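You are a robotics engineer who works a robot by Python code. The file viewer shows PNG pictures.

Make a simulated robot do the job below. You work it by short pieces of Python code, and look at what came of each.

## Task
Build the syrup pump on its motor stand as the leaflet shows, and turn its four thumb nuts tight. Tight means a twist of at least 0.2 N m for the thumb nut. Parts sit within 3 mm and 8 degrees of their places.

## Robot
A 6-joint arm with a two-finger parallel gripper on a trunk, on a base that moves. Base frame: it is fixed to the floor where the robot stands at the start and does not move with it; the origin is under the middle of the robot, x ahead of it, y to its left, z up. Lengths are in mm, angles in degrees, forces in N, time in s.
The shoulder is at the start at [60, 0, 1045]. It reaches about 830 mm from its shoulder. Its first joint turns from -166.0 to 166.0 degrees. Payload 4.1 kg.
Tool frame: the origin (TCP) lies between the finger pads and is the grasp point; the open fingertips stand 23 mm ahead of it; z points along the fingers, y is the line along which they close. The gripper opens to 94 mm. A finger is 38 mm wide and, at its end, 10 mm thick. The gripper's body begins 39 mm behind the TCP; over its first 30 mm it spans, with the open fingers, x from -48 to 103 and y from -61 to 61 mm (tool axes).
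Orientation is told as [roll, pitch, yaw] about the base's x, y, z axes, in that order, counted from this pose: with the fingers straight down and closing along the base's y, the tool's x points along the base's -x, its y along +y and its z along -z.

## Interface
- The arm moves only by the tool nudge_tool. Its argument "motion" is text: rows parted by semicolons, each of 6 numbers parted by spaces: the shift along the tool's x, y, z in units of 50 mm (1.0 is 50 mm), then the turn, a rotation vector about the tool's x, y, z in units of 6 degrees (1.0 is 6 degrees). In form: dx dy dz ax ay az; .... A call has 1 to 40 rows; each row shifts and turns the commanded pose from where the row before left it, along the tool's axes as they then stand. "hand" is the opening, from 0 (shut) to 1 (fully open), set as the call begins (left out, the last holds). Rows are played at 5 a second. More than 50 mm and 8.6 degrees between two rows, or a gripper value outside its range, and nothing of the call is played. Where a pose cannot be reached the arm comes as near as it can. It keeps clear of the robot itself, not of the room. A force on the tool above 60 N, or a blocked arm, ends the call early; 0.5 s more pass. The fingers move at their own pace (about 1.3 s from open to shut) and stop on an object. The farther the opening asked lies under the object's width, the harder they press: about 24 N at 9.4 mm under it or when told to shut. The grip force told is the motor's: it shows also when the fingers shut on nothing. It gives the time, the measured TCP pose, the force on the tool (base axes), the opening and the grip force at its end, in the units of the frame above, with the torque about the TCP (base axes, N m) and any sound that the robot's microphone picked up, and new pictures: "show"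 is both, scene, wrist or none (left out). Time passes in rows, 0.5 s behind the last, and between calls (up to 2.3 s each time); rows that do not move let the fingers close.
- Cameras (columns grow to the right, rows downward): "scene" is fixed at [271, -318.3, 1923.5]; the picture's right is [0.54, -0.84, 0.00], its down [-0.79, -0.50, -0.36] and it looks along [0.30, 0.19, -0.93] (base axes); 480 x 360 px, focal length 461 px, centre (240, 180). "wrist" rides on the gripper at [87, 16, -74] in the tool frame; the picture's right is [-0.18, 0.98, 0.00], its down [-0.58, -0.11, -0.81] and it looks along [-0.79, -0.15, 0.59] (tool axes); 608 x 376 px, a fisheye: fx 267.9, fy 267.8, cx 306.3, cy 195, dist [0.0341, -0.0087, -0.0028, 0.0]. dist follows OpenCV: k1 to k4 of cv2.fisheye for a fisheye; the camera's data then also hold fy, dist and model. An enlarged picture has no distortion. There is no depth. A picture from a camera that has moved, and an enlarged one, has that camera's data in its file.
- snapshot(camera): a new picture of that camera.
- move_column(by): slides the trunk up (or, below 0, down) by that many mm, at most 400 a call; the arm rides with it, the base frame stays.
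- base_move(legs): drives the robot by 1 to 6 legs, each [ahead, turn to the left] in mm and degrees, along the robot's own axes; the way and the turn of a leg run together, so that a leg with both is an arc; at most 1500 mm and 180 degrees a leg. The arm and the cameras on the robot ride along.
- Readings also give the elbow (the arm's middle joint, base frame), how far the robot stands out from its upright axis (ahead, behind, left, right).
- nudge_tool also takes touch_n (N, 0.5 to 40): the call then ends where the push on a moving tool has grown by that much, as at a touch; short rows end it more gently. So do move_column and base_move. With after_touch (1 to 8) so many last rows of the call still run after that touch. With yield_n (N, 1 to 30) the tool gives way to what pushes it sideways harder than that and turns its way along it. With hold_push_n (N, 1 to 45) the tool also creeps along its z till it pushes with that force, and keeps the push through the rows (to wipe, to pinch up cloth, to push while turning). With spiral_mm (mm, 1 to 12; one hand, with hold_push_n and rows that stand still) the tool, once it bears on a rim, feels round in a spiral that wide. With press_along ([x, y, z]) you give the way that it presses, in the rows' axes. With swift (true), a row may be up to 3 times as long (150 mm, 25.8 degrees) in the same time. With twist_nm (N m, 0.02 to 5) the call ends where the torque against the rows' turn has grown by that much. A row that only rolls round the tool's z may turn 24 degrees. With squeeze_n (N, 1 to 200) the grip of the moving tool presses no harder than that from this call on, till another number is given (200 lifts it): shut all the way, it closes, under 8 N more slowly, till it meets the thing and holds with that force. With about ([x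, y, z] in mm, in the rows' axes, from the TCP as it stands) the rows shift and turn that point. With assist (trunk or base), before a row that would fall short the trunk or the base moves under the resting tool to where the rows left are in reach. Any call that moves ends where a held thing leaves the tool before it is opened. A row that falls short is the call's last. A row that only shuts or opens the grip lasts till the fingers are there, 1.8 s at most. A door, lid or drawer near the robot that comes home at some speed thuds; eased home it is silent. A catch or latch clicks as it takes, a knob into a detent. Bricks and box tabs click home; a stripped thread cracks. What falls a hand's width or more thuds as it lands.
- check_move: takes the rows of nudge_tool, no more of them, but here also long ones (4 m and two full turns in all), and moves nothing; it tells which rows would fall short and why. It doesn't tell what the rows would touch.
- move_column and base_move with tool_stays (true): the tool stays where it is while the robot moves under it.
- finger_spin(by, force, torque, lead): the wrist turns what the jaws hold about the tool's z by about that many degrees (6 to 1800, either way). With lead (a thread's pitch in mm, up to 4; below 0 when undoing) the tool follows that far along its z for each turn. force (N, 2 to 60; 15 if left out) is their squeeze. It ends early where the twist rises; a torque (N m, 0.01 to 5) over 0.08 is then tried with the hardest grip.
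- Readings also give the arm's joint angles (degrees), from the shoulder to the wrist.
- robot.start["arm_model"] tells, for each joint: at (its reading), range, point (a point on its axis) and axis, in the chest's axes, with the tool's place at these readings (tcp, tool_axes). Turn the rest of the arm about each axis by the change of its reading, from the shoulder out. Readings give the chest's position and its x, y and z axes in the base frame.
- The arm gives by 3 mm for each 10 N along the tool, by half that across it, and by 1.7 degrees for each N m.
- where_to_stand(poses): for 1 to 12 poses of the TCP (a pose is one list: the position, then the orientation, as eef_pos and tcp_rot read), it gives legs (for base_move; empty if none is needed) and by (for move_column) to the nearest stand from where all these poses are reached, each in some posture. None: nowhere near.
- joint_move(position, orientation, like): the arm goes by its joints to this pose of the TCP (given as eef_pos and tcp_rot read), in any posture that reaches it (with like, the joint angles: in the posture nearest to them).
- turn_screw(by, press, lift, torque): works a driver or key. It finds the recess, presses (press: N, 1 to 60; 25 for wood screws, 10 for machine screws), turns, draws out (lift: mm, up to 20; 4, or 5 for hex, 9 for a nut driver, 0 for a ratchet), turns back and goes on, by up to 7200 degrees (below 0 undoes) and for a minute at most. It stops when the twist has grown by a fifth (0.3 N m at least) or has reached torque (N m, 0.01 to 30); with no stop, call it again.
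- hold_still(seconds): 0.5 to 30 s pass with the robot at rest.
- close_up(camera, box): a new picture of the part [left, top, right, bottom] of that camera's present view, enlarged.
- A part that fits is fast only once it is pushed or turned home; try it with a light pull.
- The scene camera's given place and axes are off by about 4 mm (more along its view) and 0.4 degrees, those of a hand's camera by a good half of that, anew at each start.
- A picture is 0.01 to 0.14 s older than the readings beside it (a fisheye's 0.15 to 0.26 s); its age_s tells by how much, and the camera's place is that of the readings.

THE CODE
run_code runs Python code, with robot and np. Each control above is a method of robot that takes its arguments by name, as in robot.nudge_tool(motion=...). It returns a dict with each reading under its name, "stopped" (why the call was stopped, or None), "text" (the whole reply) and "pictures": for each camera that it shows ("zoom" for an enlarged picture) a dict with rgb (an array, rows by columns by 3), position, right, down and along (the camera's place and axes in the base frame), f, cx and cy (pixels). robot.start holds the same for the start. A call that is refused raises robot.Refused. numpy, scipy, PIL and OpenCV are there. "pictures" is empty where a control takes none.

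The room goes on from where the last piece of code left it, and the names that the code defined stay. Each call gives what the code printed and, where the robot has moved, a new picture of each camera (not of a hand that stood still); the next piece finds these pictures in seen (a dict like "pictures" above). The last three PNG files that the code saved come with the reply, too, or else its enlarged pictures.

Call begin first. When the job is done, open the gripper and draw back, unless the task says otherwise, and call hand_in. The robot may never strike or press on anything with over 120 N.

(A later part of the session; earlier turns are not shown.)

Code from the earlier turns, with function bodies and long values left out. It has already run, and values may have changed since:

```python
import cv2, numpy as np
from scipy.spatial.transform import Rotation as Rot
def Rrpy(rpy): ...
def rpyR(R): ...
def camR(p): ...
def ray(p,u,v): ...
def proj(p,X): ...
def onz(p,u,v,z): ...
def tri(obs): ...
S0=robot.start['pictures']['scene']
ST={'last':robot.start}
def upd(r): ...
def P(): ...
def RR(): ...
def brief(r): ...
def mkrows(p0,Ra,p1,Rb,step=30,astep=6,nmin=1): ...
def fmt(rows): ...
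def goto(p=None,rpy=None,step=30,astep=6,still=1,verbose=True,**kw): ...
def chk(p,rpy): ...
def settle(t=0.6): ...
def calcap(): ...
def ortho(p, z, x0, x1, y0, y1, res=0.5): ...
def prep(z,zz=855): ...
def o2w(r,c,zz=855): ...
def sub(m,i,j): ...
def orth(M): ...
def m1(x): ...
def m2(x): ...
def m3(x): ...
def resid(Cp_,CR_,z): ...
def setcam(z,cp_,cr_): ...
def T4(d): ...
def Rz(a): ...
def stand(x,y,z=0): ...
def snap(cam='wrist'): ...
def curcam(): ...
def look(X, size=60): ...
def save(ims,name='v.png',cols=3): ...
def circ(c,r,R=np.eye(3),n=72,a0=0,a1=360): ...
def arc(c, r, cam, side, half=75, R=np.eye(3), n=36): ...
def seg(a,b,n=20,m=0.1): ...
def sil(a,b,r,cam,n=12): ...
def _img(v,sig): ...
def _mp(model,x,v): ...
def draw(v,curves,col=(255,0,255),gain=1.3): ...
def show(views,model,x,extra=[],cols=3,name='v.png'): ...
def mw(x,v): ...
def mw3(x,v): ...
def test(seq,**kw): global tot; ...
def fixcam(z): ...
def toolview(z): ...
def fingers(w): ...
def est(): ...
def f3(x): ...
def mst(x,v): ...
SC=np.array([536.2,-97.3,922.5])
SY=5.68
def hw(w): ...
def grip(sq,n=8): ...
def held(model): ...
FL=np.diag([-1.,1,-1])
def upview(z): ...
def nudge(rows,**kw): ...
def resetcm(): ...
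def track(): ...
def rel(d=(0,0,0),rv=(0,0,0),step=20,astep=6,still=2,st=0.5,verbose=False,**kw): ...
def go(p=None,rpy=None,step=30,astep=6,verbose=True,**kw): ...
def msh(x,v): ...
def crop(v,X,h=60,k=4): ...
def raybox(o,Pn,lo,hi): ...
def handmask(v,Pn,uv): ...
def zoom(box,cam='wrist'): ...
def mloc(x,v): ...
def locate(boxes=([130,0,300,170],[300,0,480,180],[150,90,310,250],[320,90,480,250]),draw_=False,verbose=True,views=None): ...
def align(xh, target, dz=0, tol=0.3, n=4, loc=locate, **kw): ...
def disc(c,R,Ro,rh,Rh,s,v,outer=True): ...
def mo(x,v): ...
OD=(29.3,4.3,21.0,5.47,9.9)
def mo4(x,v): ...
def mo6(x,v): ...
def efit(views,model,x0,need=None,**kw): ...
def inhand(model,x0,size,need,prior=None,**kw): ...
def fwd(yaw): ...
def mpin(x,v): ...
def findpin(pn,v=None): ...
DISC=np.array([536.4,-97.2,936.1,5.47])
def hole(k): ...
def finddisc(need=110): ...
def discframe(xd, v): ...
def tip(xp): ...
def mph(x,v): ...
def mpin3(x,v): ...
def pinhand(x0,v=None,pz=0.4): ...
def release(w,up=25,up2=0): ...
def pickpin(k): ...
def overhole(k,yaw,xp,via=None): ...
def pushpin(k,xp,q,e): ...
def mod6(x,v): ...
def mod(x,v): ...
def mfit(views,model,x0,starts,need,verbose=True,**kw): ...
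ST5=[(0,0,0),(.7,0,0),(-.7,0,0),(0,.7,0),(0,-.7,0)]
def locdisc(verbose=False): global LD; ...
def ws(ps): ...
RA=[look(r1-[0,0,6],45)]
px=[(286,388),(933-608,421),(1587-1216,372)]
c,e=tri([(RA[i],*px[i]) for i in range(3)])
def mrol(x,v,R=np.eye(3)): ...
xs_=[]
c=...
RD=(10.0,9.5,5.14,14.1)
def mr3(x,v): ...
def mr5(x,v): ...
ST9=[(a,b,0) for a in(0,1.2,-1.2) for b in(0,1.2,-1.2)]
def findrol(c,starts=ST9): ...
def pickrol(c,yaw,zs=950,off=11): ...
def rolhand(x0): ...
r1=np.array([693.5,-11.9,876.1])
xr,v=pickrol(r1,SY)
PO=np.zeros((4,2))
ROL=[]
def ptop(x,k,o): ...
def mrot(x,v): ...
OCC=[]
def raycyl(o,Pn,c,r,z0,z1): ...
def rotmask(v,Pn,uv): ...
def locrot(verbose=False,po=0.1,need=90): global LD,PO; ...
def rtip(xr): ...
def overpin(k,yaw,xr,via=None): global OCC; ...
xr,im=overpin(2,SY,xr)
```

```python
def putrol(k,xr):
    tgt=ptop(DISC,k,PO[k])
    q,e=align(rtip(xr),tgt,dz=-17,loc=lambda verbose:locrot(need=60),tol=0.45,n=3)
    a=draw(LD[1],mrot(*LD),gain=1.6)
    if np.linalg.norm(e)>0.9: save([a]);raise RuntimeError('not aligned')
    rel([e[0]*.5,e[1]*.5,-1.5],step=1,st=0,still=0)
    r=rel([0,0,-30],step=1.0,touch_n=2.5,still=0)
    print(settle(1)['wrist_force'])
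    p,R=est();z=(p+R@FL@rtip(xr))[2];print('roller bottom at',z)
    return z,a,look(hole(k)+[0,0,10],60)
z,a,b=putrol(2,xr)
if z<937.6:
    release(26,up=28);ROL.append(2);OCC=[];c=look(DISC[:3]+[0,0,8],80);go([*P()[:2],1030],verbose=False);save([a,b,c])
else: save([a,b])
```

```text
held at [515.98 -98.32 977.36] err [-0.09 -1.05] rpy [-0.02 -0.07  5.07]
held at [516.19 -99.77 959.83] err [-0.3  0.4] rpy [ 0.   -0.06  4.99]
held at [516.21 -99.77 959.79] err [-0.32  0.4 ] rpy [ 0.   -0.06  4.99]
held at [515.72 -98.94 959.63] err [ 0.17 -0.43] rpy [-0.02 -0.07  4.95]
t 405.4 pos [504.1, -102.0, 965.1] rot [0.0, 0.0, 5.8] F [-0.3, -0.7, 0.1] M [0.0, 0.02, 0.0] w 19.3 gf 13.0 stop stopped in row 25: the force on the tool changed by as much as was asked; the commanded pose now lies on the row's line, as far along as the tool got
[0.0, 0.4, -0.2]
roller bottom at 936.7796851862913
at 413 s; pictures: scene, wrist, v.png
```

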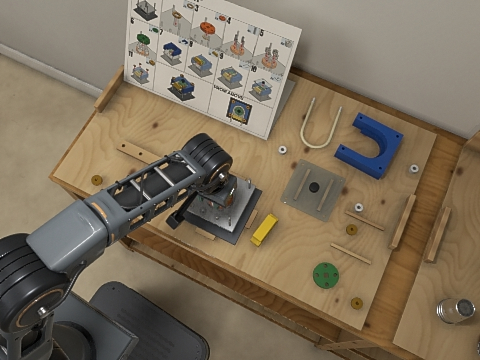

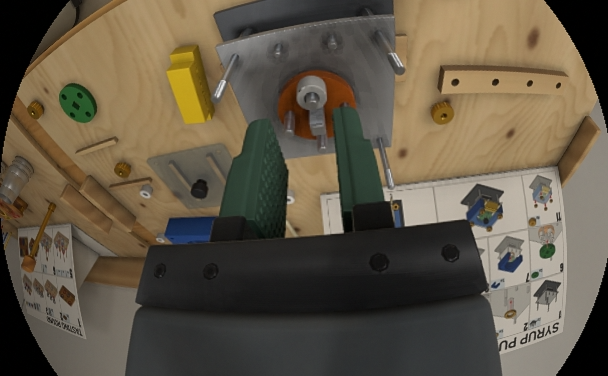

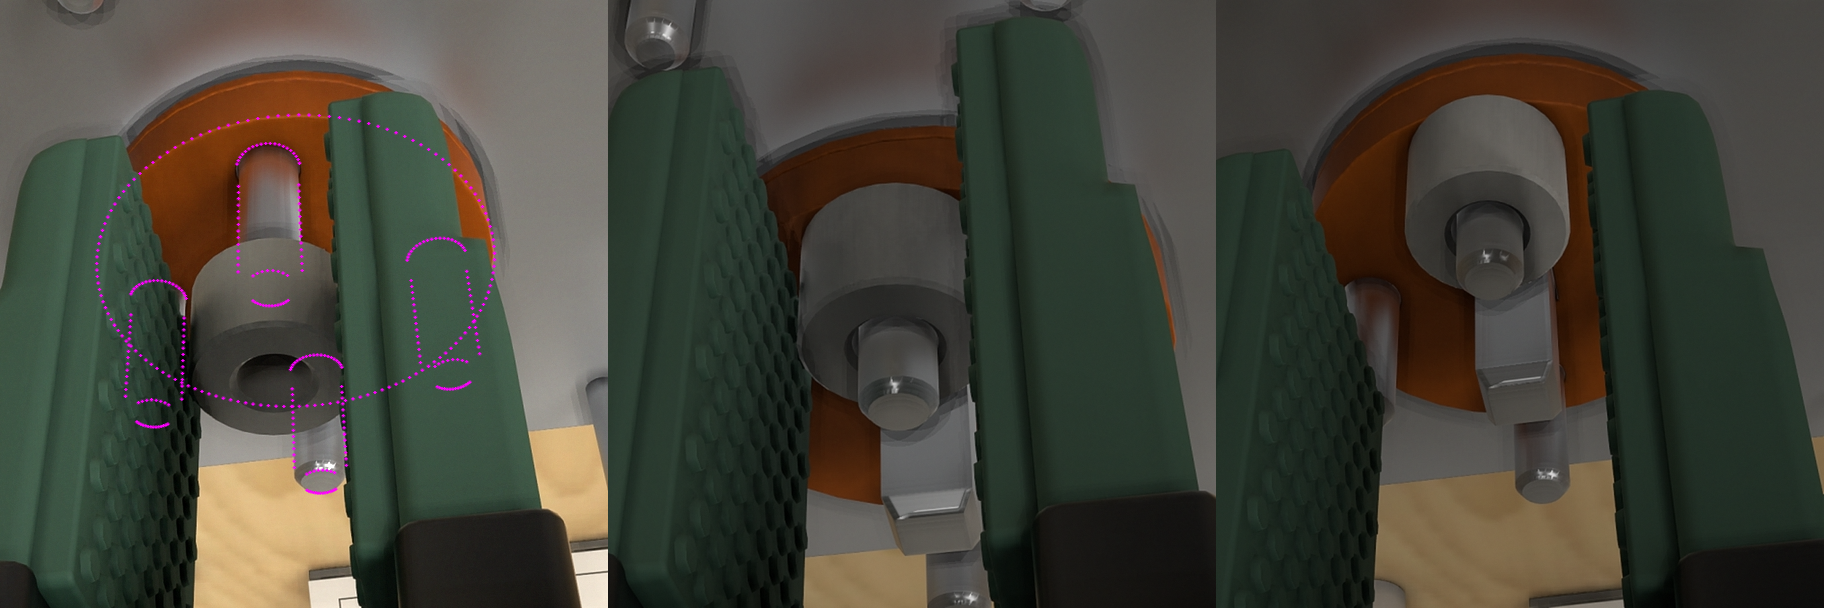

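```python
go([500,-100,1200],[0,0,0],verbose=False)
go([300,-200,1200],[0,0,0])
go([300,-200,1200],[0,25,0],verbose=False);B1=snap();B1z=zoom([200,0,420,130])
go([300,-200,1200],[0,0,-90],verbose=False,astep=8);go([300,-200,1200],[0,20,-90],verbose=False);B2=snap()
go([300,-200,1200],[0,0,0],verbose=False,astep=8)
B3=snap('scene')
print(ST['last']['stands out'],ST['last']['robot x, y, heading'])
save([B1,B2,B1z,B3],cols=2)
```

```text
t 417.4 pos [299.0, -200.6, 1199.2] rot [0.2, -0.3, 0.1] F [0.2, -0.1, -0.4] M [0.03, -0.01, -0.01] w 26.2 gf 0.1 stop None
[352.0, 255.0, 269.0, 268.0] [-1.4, -3.4, 0.1]
at 428 s; pictures: scene, wrist, v.png
```

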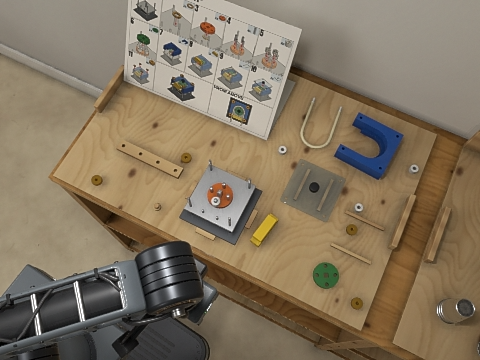

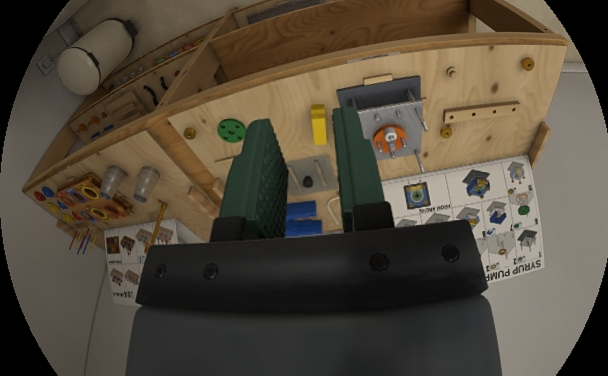

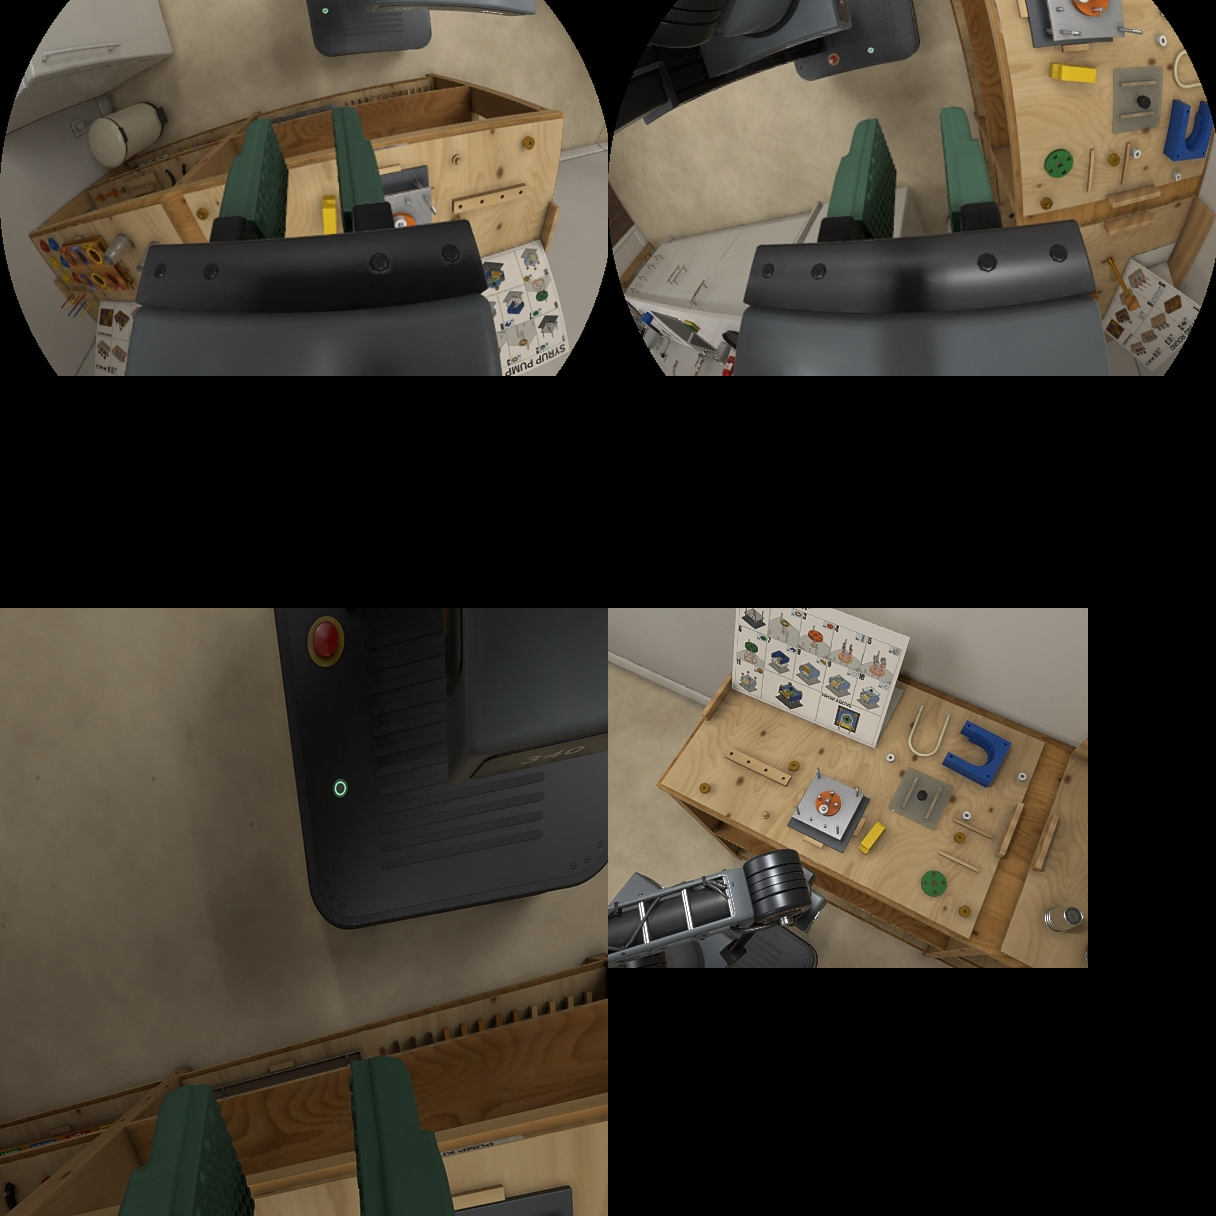

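```python
def tos(X): return Rz(SY).T@(np.array(X,float)-SC*[1,1,0])
for u,v_ in[(2,1118-608),(300,1042-608),(580,965-608),(180,1070-608)]:
    print([tos(onz(B1z,u,v_,z)) for z in(0,100,250)])
print('base front',[onz(B1z,u,v_-608,z) for u,v_ in[(350,928),(570,888)] for z in(100,250)])
print('bench top edge',tos(onz(B1z,440,1128-608,850)),tos(onz(B1z,600,1092-608,850)))
print('bin',onz(B1,158,118,0),'fridge',onz(B1,172,58,0),onz(B2,905-608,188,0))
a=zoom([335,40,415,75]);save([np.ascontiguousarray(a['rgb'][::-1,::-1])])
```

```text
[array([-119.21, -921.95,    0.  ]), array([-132.56, -855.66,  100.  ]), array([-152.58, -756.23,  250.  ])]
[array([-108.9, -189.7,    0. ]), array([-123.04, -179.71,  100.  ]), array([-144.26, -164.72,  250.  ])]
[array([-111.01,  379.65,    0.  ]), array([-124.99,  345.87,  100.  ]), array([-145.96,  295.2 ,  250.  ])]
[array([-118.14, -464.72,    0.  ]), array([-131.57, -433.58,  100.  ]), array([-151.72, -386.88,  250.  ])]
base front [array([ 251.84, -168.19,  100.  ]), array([ 251.7 , -170.38,  250.  ]), array([253.83, 209.54, 100.  ]), array([253.44, 160.16, 250.  ])]
bench top edge [-139.48  -14.23  850.  ] [-138.79  104.03  850.  ]
bin [  368.67 -1147.      -0.  ] fridge [  77.36 -954.98   -0.  ] [  33.4  -949.23    0.  ]
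at 428 s; pictures: v.png
```

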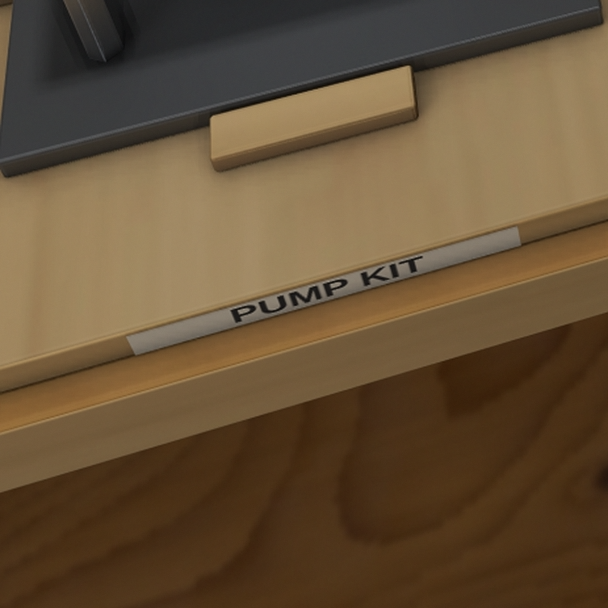

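```python
go([330,0,1200],[0,0,20],verbose=False);go([250,220,1200],[0,0,40])
def base(legs,**kw):
    r=upd(robot.base_move(legs=legs,**kw));settle(0.8);resetcm()
    b=ST['last']['robot x, y, heading'];print(r['stopped'],b,'stand frame',tos([b[0],b[1],0]),ST['last']['stands out'],P());return r
r=base([[0,-84.4]])
if not r['stopped']: r=base([[490,0]])
if not r['stopped']: r=base([[0,SY-ST['last']['robot x, y, heading'][2]]])
```

```text
t 433.4 pos [249.9, 220.1, 1200.4] rot [0.1, 0.1, 39.8] F [-0.6, -0.2, 0.2] M [-0.01, -0.03, 0.01] w 26.2 gf 0.0 stop None
None [3.4, -5.8, -84.0] stand frame [-521.13  143.78    0.  ] [303.0, 261.0, 274.0, 268.0] [ 245.1 -227.7 1198.8]
None [48.5, -484.4, -84.2] stand frame [-523.62 -336.93    0.  ] [303.0, 260.0, 274.0, 268.0] [ 292.6 -712.6 1200.8]
None [48.9, -483.9, 6.3] stand frame [-523.17 -336.47    0.  ] [303.0, 255.0, 274.0, 268.0] [ 274.  -238.7 1200.6]
at 447 s; pictures: scene, wrist
```

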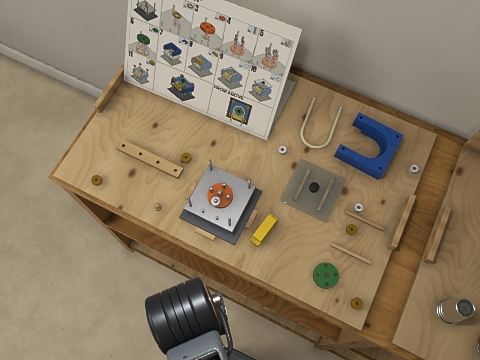

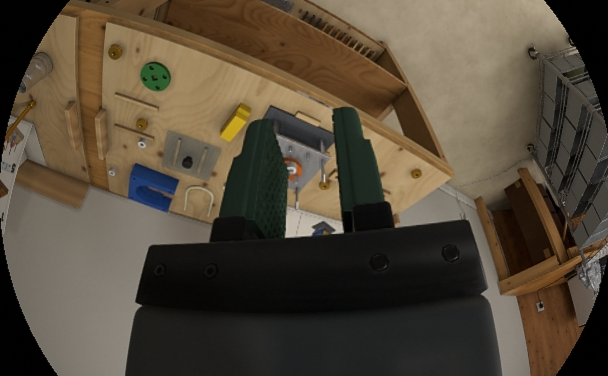

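```python
r=base([[80,0]])
go([430,-330,1200],[0,30,SY],verbose=False)
B1z=zoom([200,0,420,150])
go([500,-100,1150],[0,0,SY],verbose=False);go([510,-100,1060],[0,0,SY])
p,R=locate(boxes=([200,0,400,170],));print(p-est()[0],rpyR(R),rpyR(est()[1]))
def line(a,b,n=60): return seg(a,b,n,0)
S=lambda x,y,z:stand(x,y,z-SC[2])
save([draw(B1z,[line(S(-135,-700,100),S(-135,100,100)),line(S(-135,-700,200),S(-135,100,200)),line(S(-135,-700,850),S(-135,100,850),200)],gain=2)])
```

```text
None [127.3, -470.1, 6.4] stand frame [-443.79 -330.5     0.  ] [303.0, 261.0, 274.0, 268.0] [ 352.4 -230.2 1199.7]
t 456.5 pos [510.4, -99.6, 1061.0] rot [0.3, 0.0, 5.7] F [-0.5, 0.5, 0.3] M [-0.03, 0.04, -0.02] w 26.2 gf 0.0 stop None
fit [-0.33  0.31  0.22  0.02 -0.03 -0.03] n 211 med 0.051 inl 0.85
[ 0.33 -0.31 -0.22] [0.29 0.04 5.73] [0.31 0.01 5.71]
at 457 s; pictures: scene, wrist, v.png
```

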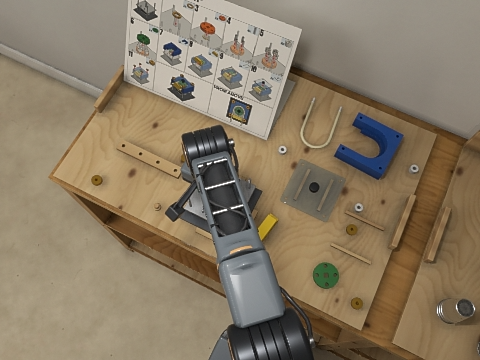

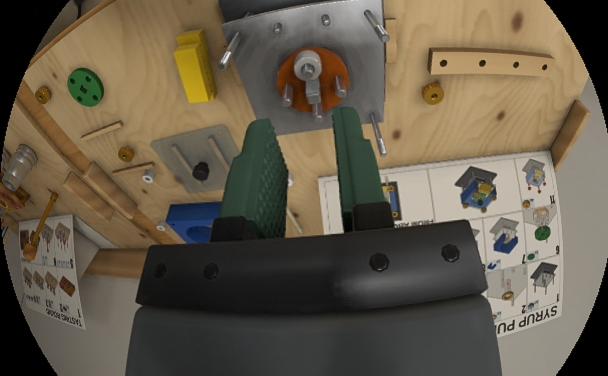

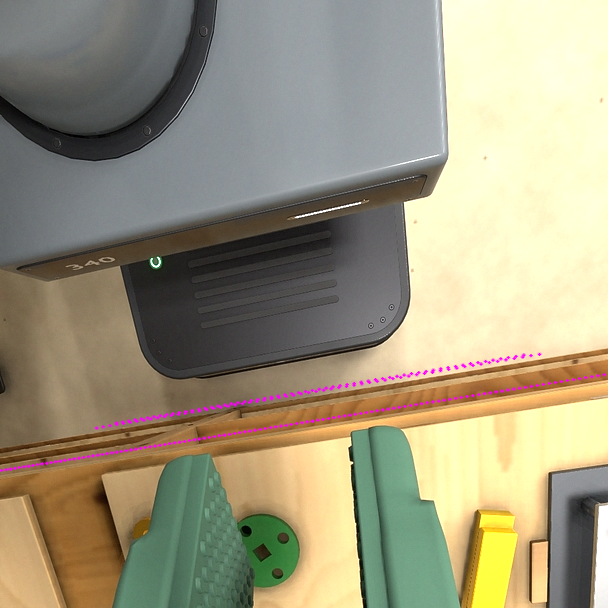

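```python
go([520,-230,1100],[0,0,SY],verbose=False)
r=base([[42,0]])
for n,p in[('r3',[856,-450,888]),('r3hi',[856,-450,950]),('r2',[726,-149,888]),('hous',[850,-330,915]),('housback',[858,-385,915]),('tube',[790,-215,886]),('nutB',[597,54,888]),('nutD',[505,-477,888])]:
    print(n,chk(p,[0,0,SY])[:330])
```

```text
None [170.2, -470.8, 6.1] stand frame [-401.17 -335.44    0.  ] [468.0, 255.0, 269.0, 268.0] [ 562.9 -226.2 1101.5]
r3 every row is in reach
r3hi every row is in reach
r2 every row is in reach
hous every row is in reach
housback every row is in reach
tube every row is in reach
nutB every row is in reach
nutD every row is in reach
at 461 s; pictures: scene, wrist
```

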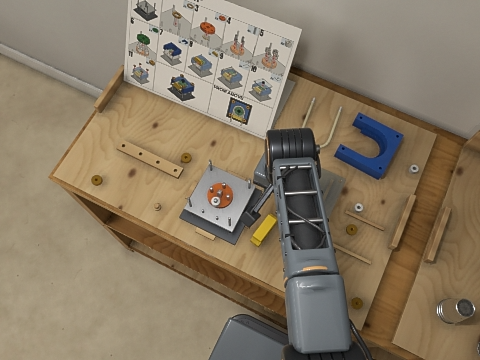

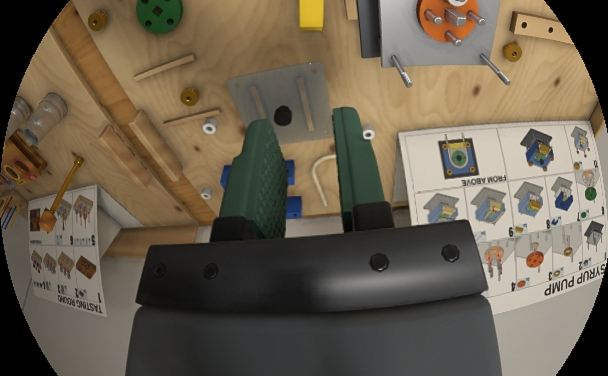

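```python
w=snap();print('leaflet corner',tos(onz(w,397.5,131.5,863)),'r2',onz(w,369,134.5,876),tos(onz(w,369,134.5,876)))
go([735,-185,1030],[0,0,SY+90],astep=8,hand=hw(32))
w=snap();a=zoom([180,30,440,230])
r2=np.array([738,-148,876.1]);x,v=findrol(r2,[(a_,b_,0) for a_ in(0,1.5,-1.5,3,-3) for b_ in(0,1.5,-1.5)]);r2=x
save([a,draw(v,mr3(x,v))])
```

```text
leaflet corner [205.72 -24.78 863.  ] r2 [ 736.75 -149.31  876.  ] [194.42 -71.6  876.  ]
t 464.2 pos [734.3, -185.4, 1029.4] rot [0.1, 0.1, 95.7] F [0.4, -0.7, 0.2] M [-0.04, -0.01, 0.02] w 32.2 gf 0.0 stop None
best [ 737.5  -150.91  876.26] {'n': 172, 'med': 0.037, 'inl': 0.93}
at 464 s; pictures: scene, wrist, v.png
```

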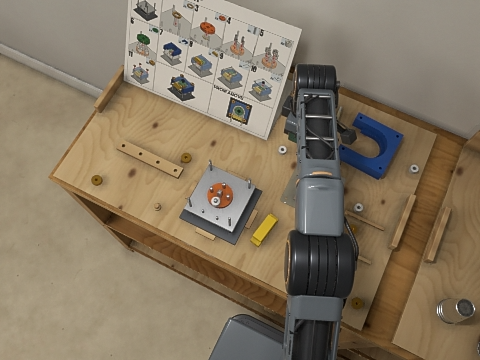

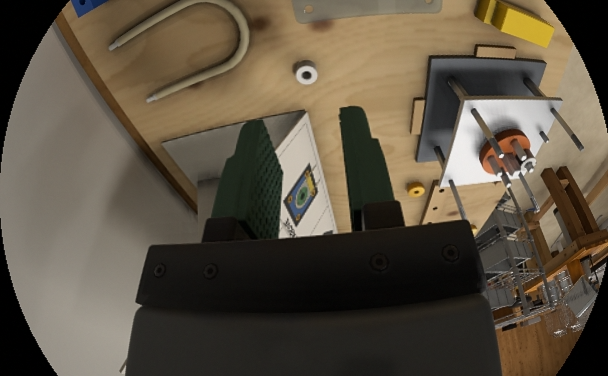

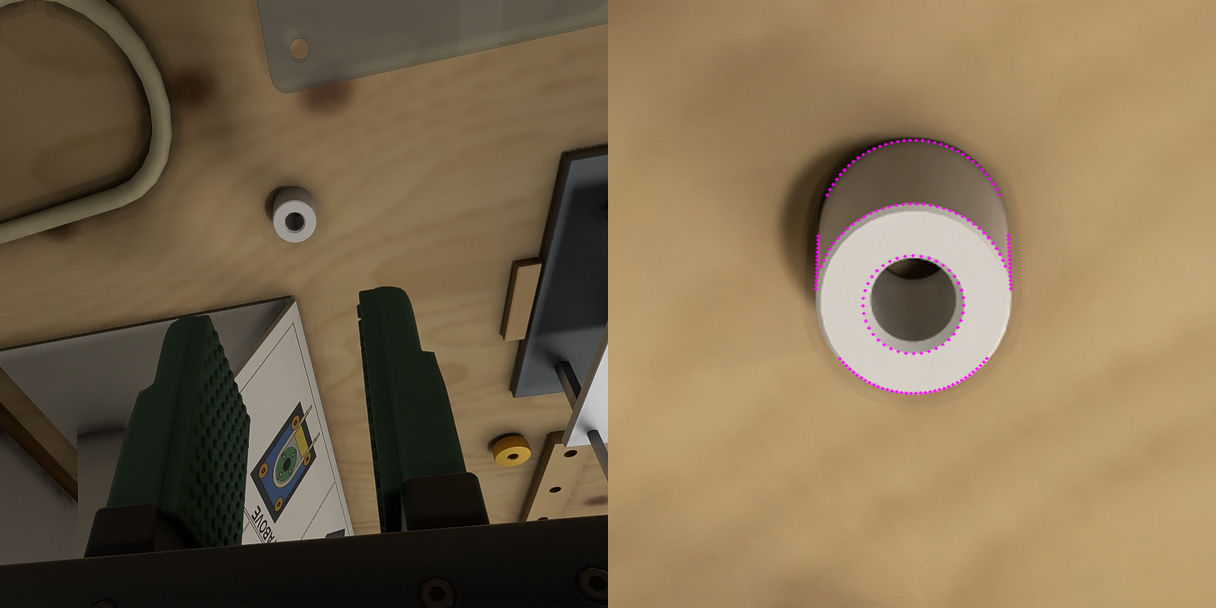

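```python
o,d=ray(S0,302.5,27);n_=Rz(SY)@np.array([1,0,-0.52]);p0_=stand(204,0,862-SC[2]);t_=((p0_-o)@n_)/(d@n_);top=tos(o+t_*d);print('top corner',top)
if top[1]>-32:
    xr,v=pickrol(r2,SY+90,zs=960)
    go([*P()[:2],1025],verbose=False)
    xr,im=overpin(3,SY+90,xr);save([draw(v,mr5(xr,v)),im])
```

```text
top corner [ 347.49  -21.34 1137.94]
best [ 738.8  -150.57  875.6 ] {'n': 173, 'med': 0.027, 'inl': 0.98}
best [ 736.99 -150.17  876.04] {'n': 174, 'med': 0.026, 'inl': 0.98}
[ -0.72   0.33 -27.72]
best [ 737.82 -150.76  876.34] {'n': 173, 'med': 0.027, 'inl': 0.99}
[ 10.76   0.95 -13.74]
t 473.6 pos [741.3, -162.0, 889.4] rot [-0.1, 0.0, 95.7] F [0.0, -0.3, 0.5] M [0.01, -0.01, -0.02] w 19.1 gf 14.0 stop None
best [ 10.55   0.19 -13.59   0.26   0.35] {'n': 129, 'med': 0.015, 'inl': 0.99}
t 481.0 pos [541.0, -129.5, 1006.2] rot [0.0, 0.0, 95.8] F [-0.4, 1.0, -0.6] M [0.01, 0.01, -0.01] w 19.1 gf 14.7 stop None
best [ 10.49   0.2  -13.54   0.25   0.42] {'n': 131, 'med': 0.013, 'inl': 0.98}
best [535.5  -97.73 936.91   6.61  -0.36   0.09   0.     0.     0.38  -0.01   0.11   0.39] {'n': 134, 'med': 0.041, 'inl': 0.9}
[[-0.36  0.09]
 [ 0.    0.  ]
 [ 0.38 -0.01]
 [ 0.11  0.39]]
at 481 s; pictures: scene, wrist, v.png
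```

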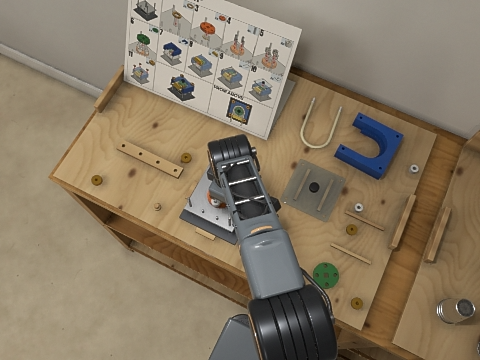

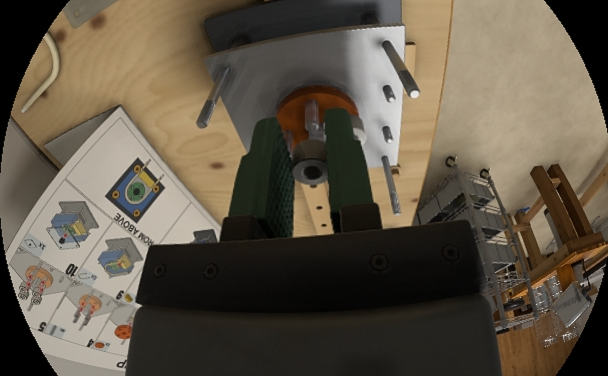

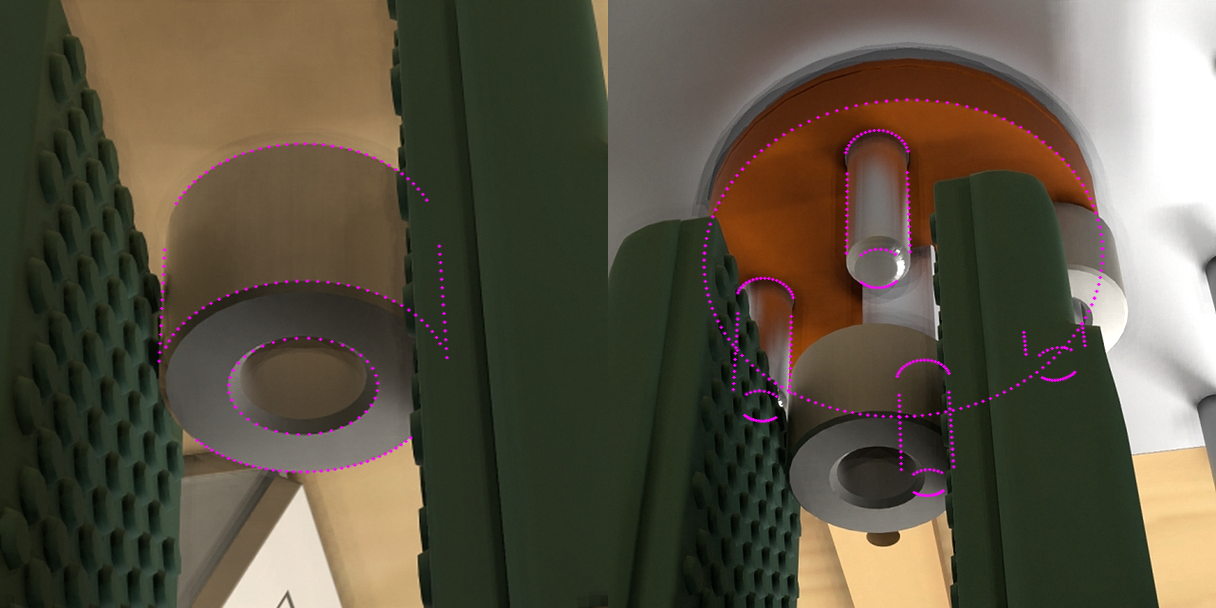

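```python
z,a,b=putrol(3,xr)
if z<937.8:
    release(26,up=28);ROL.append(3);OCC=[];c=look(DISC[:3]+[0,0,8],80);go([*P()[:2],1030],verbose=False)
    r4=np.array([705.7,-377.2,876.1])
    go([700,-400,1030],[0,0,SY+90],verbose=False);go([700,-420,960],[0,0,SY+90],hand=hw(50))
    RB=[look(r4-[12,0,6],90)]
    go([680,-380,960],[0,0,SY],astep=8)
    RB.append(look(r4-[12,0,6],90))
    save([b,c]+RB,cols=2)
else: save([a,b])
```

```text
held at [ 539.19 -116.92  977.49] err [-0.53 -0.76] rpy [-0.04 -0.01 95.19]
held at [ 538.55 -117.2   960.88] err [ 0.11 -0.48] rpy [-0.07  0.02 94.89]
held at [ 539.05 -117.91  960.77] err [-0.39  0.23] rpy [-0.11  0.   94.86]
held at [ 538.21 -118.29  960.63] err [0.45 0.61] rpy [-0.08  0.02 94.89]
t 491.6 pos [540.8, -129.1, 964.5] rot [0.0, 0.0, 95.8] F [1.2, 0.1, 0.3] M [0.01, -0.03, 0.0] w 19.1 gf 14.4 stop stopped in row 26: the force on the tool changed by as much as was asked; the commanded pose now lies on the row's line, as far along as the tool got
[0.2, 0.0, 0.5]
roller bottom at 937.0105973169789
t 503.5 pos [700.7, -421.8, 959.0] rot [0.0, -0.1, 95.7] F [0.8, -0.2, 0.3] M [-0.03, 0.0, -0.02] w 48.8 gf 0.0 stop None
t 507.0 pos [681.2, -383.1, 959.2] rot [0.1, 0.0, 5.9] F [0.1, 0.1, 0.2] M [-0.04, -0.02, -0.02] w 48.8 gf 0.1 stop None
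at 507 s; pictures: scene, wrist, v.png
```

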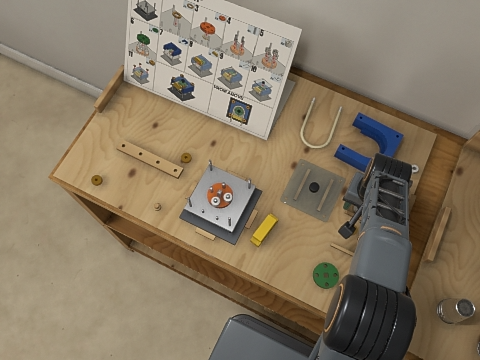

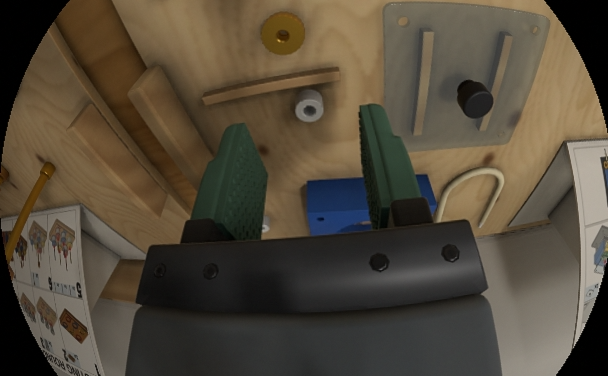

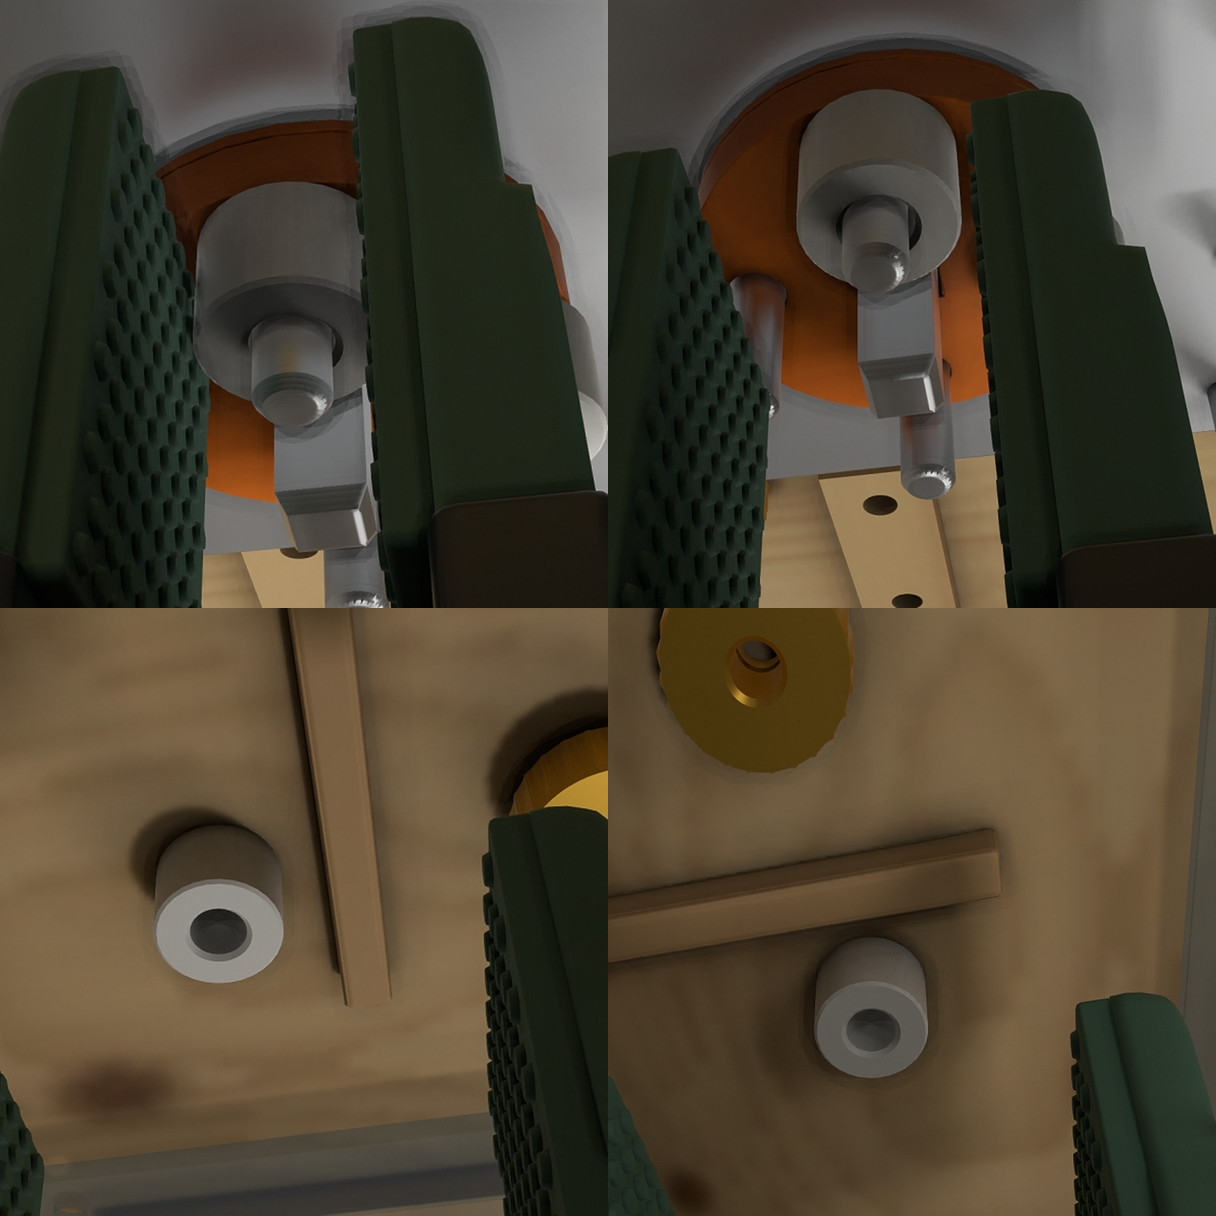

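```python
A_=tri([(RB[0],346,1004-608),(RB[1],1000-608,895-608)]);B_=tri([(RB[0],391,998-608),(RB[1],998-608,850-608)]);print(A_,B_)
c,e=tri([(RB[0],219,933-608),(RB[1],871-608,1031-608)]);print(c,e)
print(tos(A_[0])-tos(c),tos(B_[0])-tos(c));r4=np.array([c[0],c[1],876.1])
```

```text
(array([ 685.06, -360.18,  869.6 ]), [0.48, 0.48]) (array([ 677.59, -360.75,  869.56]), [0.37, 0.37])
[ 704.49 -382.39  876.14] [0.6, 0.6]
[-17.14  24.03  -6.54] [-24.63  24.2   -6.58]
at 507 s; pictures: none, as the robot has not moved
```

```python
xr,v=pickrol(r4,SY,zs=950,off=-11)
go([*P()[:2],1025],verbose=False)
xr,im=overpin(0,SY,xr);save([draw(v,mr5(xr,v)),im])
```

```text
best [ 704.87 -382.36  876.19] {'n': 174, 'med': 0.021, 'inl': 0.98}
best [ 705.01 -381.43  876.7 ] {'n': 175, 'med': 0.017, 'inl': 0.99}
[ -0.23  -0.65 -28.21]
best [ 705.54 -381.77  876.14] {'n': 173, 'med': 0.024, 'inl': 1.0}
[-10.52  -0.39 -13.78]
t 515.7 pos [715.8, -380.2, 890.1] rot [0.1, 0.2, 5.9] F [-0.7, 0.2, 0.3] M [0.01, 0.0, -0.04] w 19.0 gf 14.0 stop None
best [-10.39   0.19 -13.82   0.06   0.03] {'n': 151, 'med': 0.018, 'inl': 0.99}
t 524.0 pos [567.5, -93.4, 1004.9] rot [0.1, -0.2, 5.8] F [-0.3, 0.0, 0.2] M [0.01, 0.0, 0.01] w 19.0 gf 14.3 stop None
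best [-10.37   0.2  -13.8    0.01   0.06] {'n': 150, 'med': 0.02, 'inl': 0.99}
best [535.86 -97.53 936.71   6.98  -0.03  -0.02   0.55   0.12  -0.43   0.56   0.05  -0.12] {'n': 277, 'med': 0.045, 'inl': 0.84}
[[-0.03 -0.02]
 [ 0.55  0.12]
 [-0.43  0.56]
 [ 0.05 -0.12]]
at 524 s; pictures: scene, wrist, v.png
```

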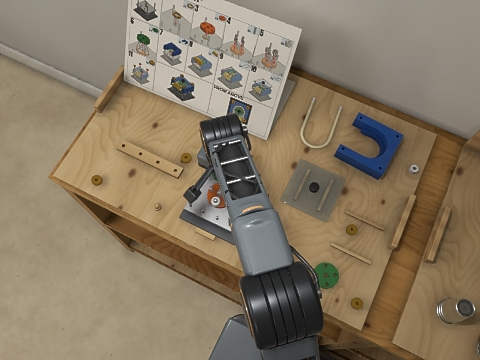

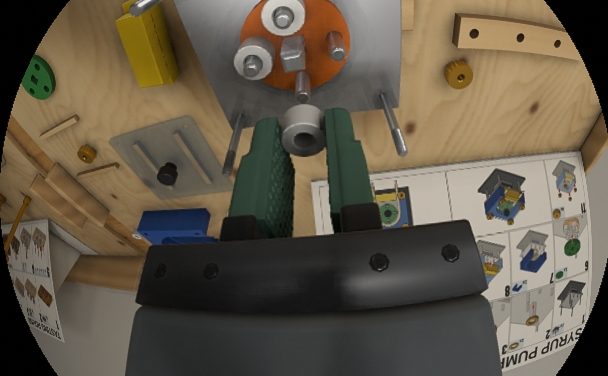

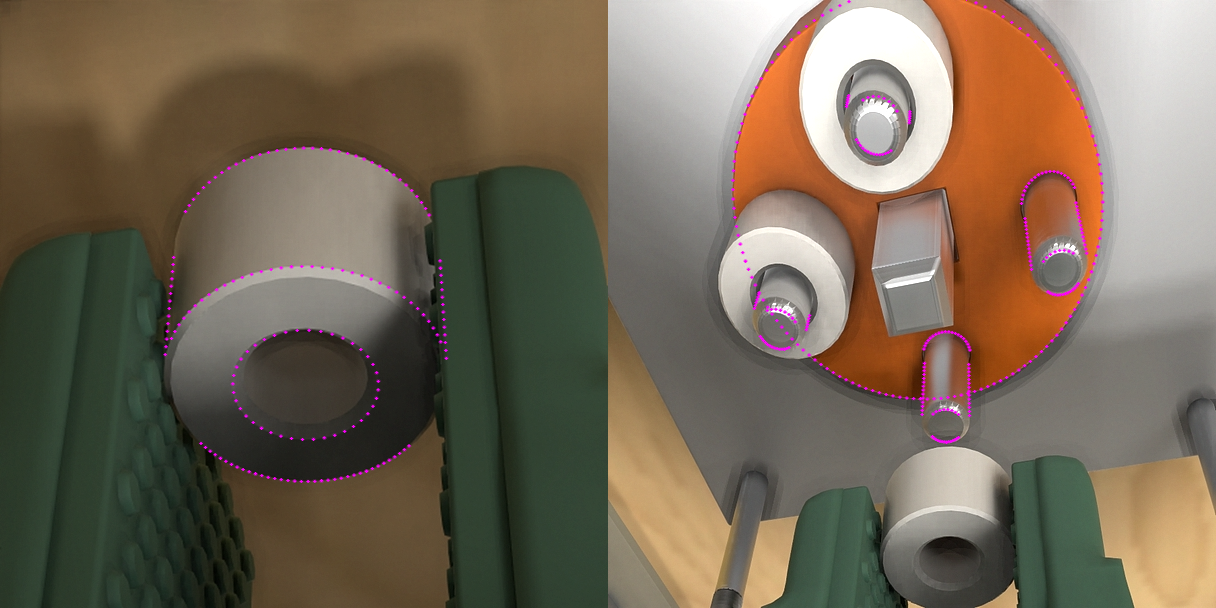

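```python
z,a,b=putrol(0,xr)
if z<937.8:
    release(26,up=28);ROL.append(0);OCC=[];c=look(DISC[:3]+[0,0,8],80);go([*P()[:2],1030],verbose=False)
    go([780,-400,1030],[0,0,SY],verbose=False,hand=hw(32));go([835,-452,975],[0,0,SY])
    w=look([866,-451,870],90)
    save([b,c,w])
else: save([a,b])
```

```text
held at [558.03 -94.19 976.58] err [-0.77 -0.83] rpy [ 0.07 -0.2   4.78]
held at [557.34 -95.56 959.97] err [-0.09  0.54] rpy [ 0.13 -0.21  4.83]
held at [557.39 -95.55 959.98] err [-0.13  0.52] rpy [ 0.12 -0.21  4.86]
held at [556.84 -94.55 959.85] err [ 0.42 -0.48] rpy [ 0.11 -0.2   4.79]
t 534.4 pos [566.1, -93.6, 964.4] rot [0.1, -0.2, 5.8] F [1.3, 0.7, 0.0] M [0.0, 0.05, -0.01] w 19.0 gf 14.3 stop stopped in row 25: the force on the tool changed by as much as was asked; the commanded pose now lies on the row's line, as far along as the tool got
[0.5, -0.2, 0.6]
roller bottom at 936.5501958150945
t 547.0 pos [835.3, -453.6, 975.5] rot [-0.2, -0.1, 5.7] F [0.1, -0.5, -0.7] M [0.01, 0.02, 0.02] w 32.4 gf 0.2 stop None
at 547 s; pictures: scene, wrist, v.png
```

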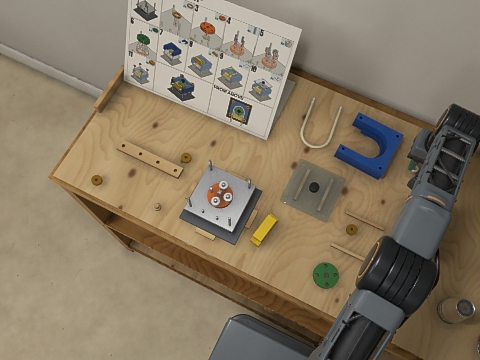

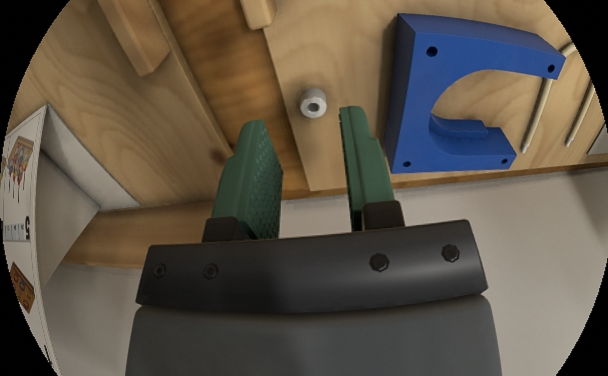

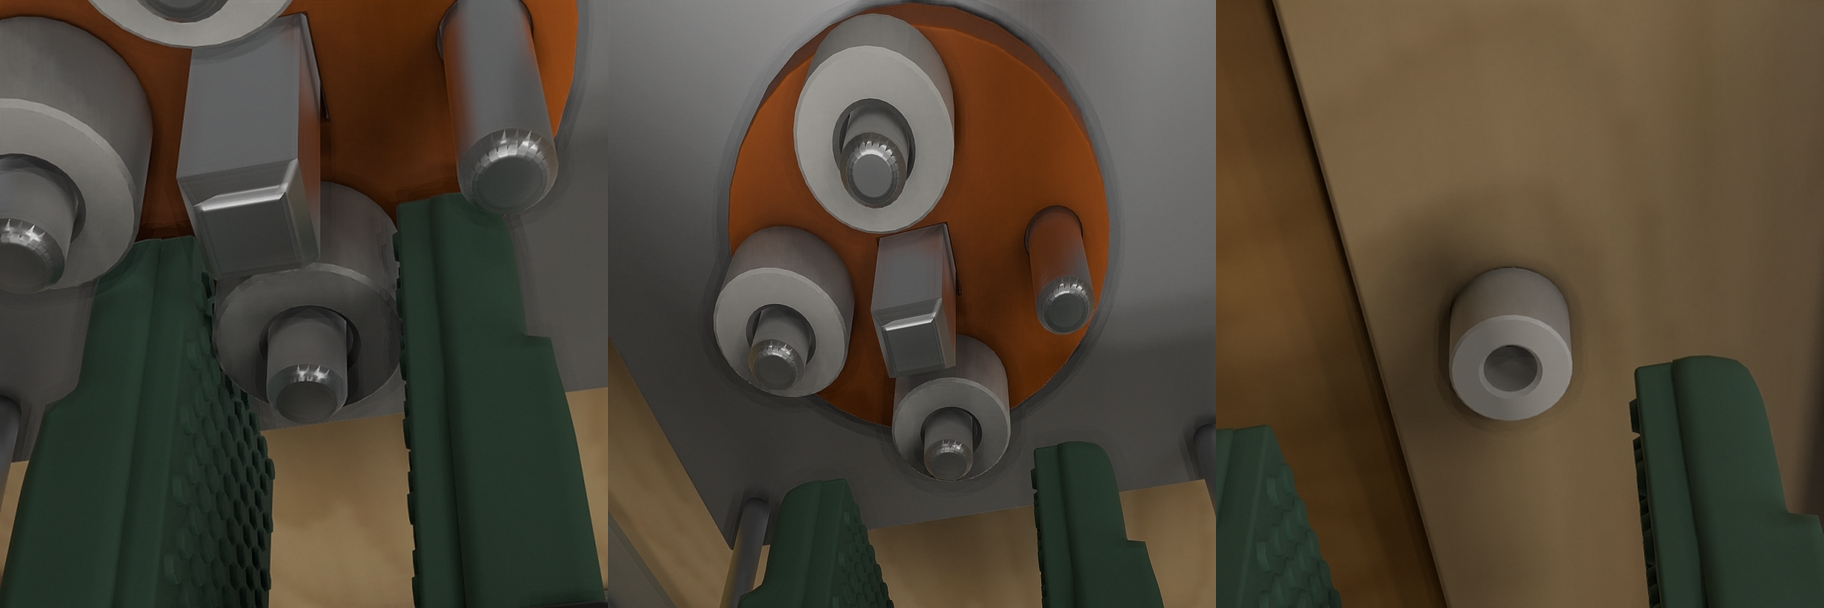

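```python
HV=[zoom([375,0,575,200])]
r3=onz(w,295,368,876.1);print(r3)
xr,v=pickrol(r3,SY,zs=950,off=11)
rel([-25,0,30]);go([780,-400,1025],[0,0,SY],verbose=False)
xr,im=overpin(1,SY-90,xr);save([draw(v,mr5(xr,v)),im])
```

```text
[ 867.88 -451.54  876.1 ]
best [ 868.75 -451.08  875.86] {'n': 173, 'med': 0.028, 'inl': 0.99}
best [ 869.11 -451.43  875.98] {'n': 176, 'med': 0.027, 'inl': 0.99}
[ -0.31  -0.4  -28.49]
best [ 869.12 -451.86  876.14] {'n': 176, 'med': 0.031, 'inl': 0.99}
[ 10.8    0.29 -13.57]
t 555.8 pos [858.9, -452.7, 890.0] rot [-0.2, -0.1, 5.7] F [1.0, -0.3, -0.5] M [-0.01, 0.01, 0.01] w 19.4 gf 12.2 stop None
best [ 10.83   0.18 -13.53   0.21   0.51] {'n': 140, 'med': 0.016, 'inl': 0.98}
t 566.0 pos [533.2, -65.7, 1006.6] rot [-0.1, 0.2, -84.5] F [-0.1, 0.3, 0.4] M [0.01, -0.02, 0.01] w 19.4 gf 11.9 stop None
best [ 10.8    0.2  -13.5    0.17   0.54] {'n': 139, 'med': 0.016, 'inl': 0.98}
best [536.01 -97.52 937.2    6.76  -0.03  -0.02  -0.24  -0.15   0.29   0.35   0.05  -0.12] {'n': 106, 'med': 0.036, 'inl': 0.99}
[[-0.03 -0.02]
 [-0.24 -0.15]
 [ 0.29  0.35]
 [ 0.05 -0.12]]
at 566 s; pictures: scene, wrist, v.png
```

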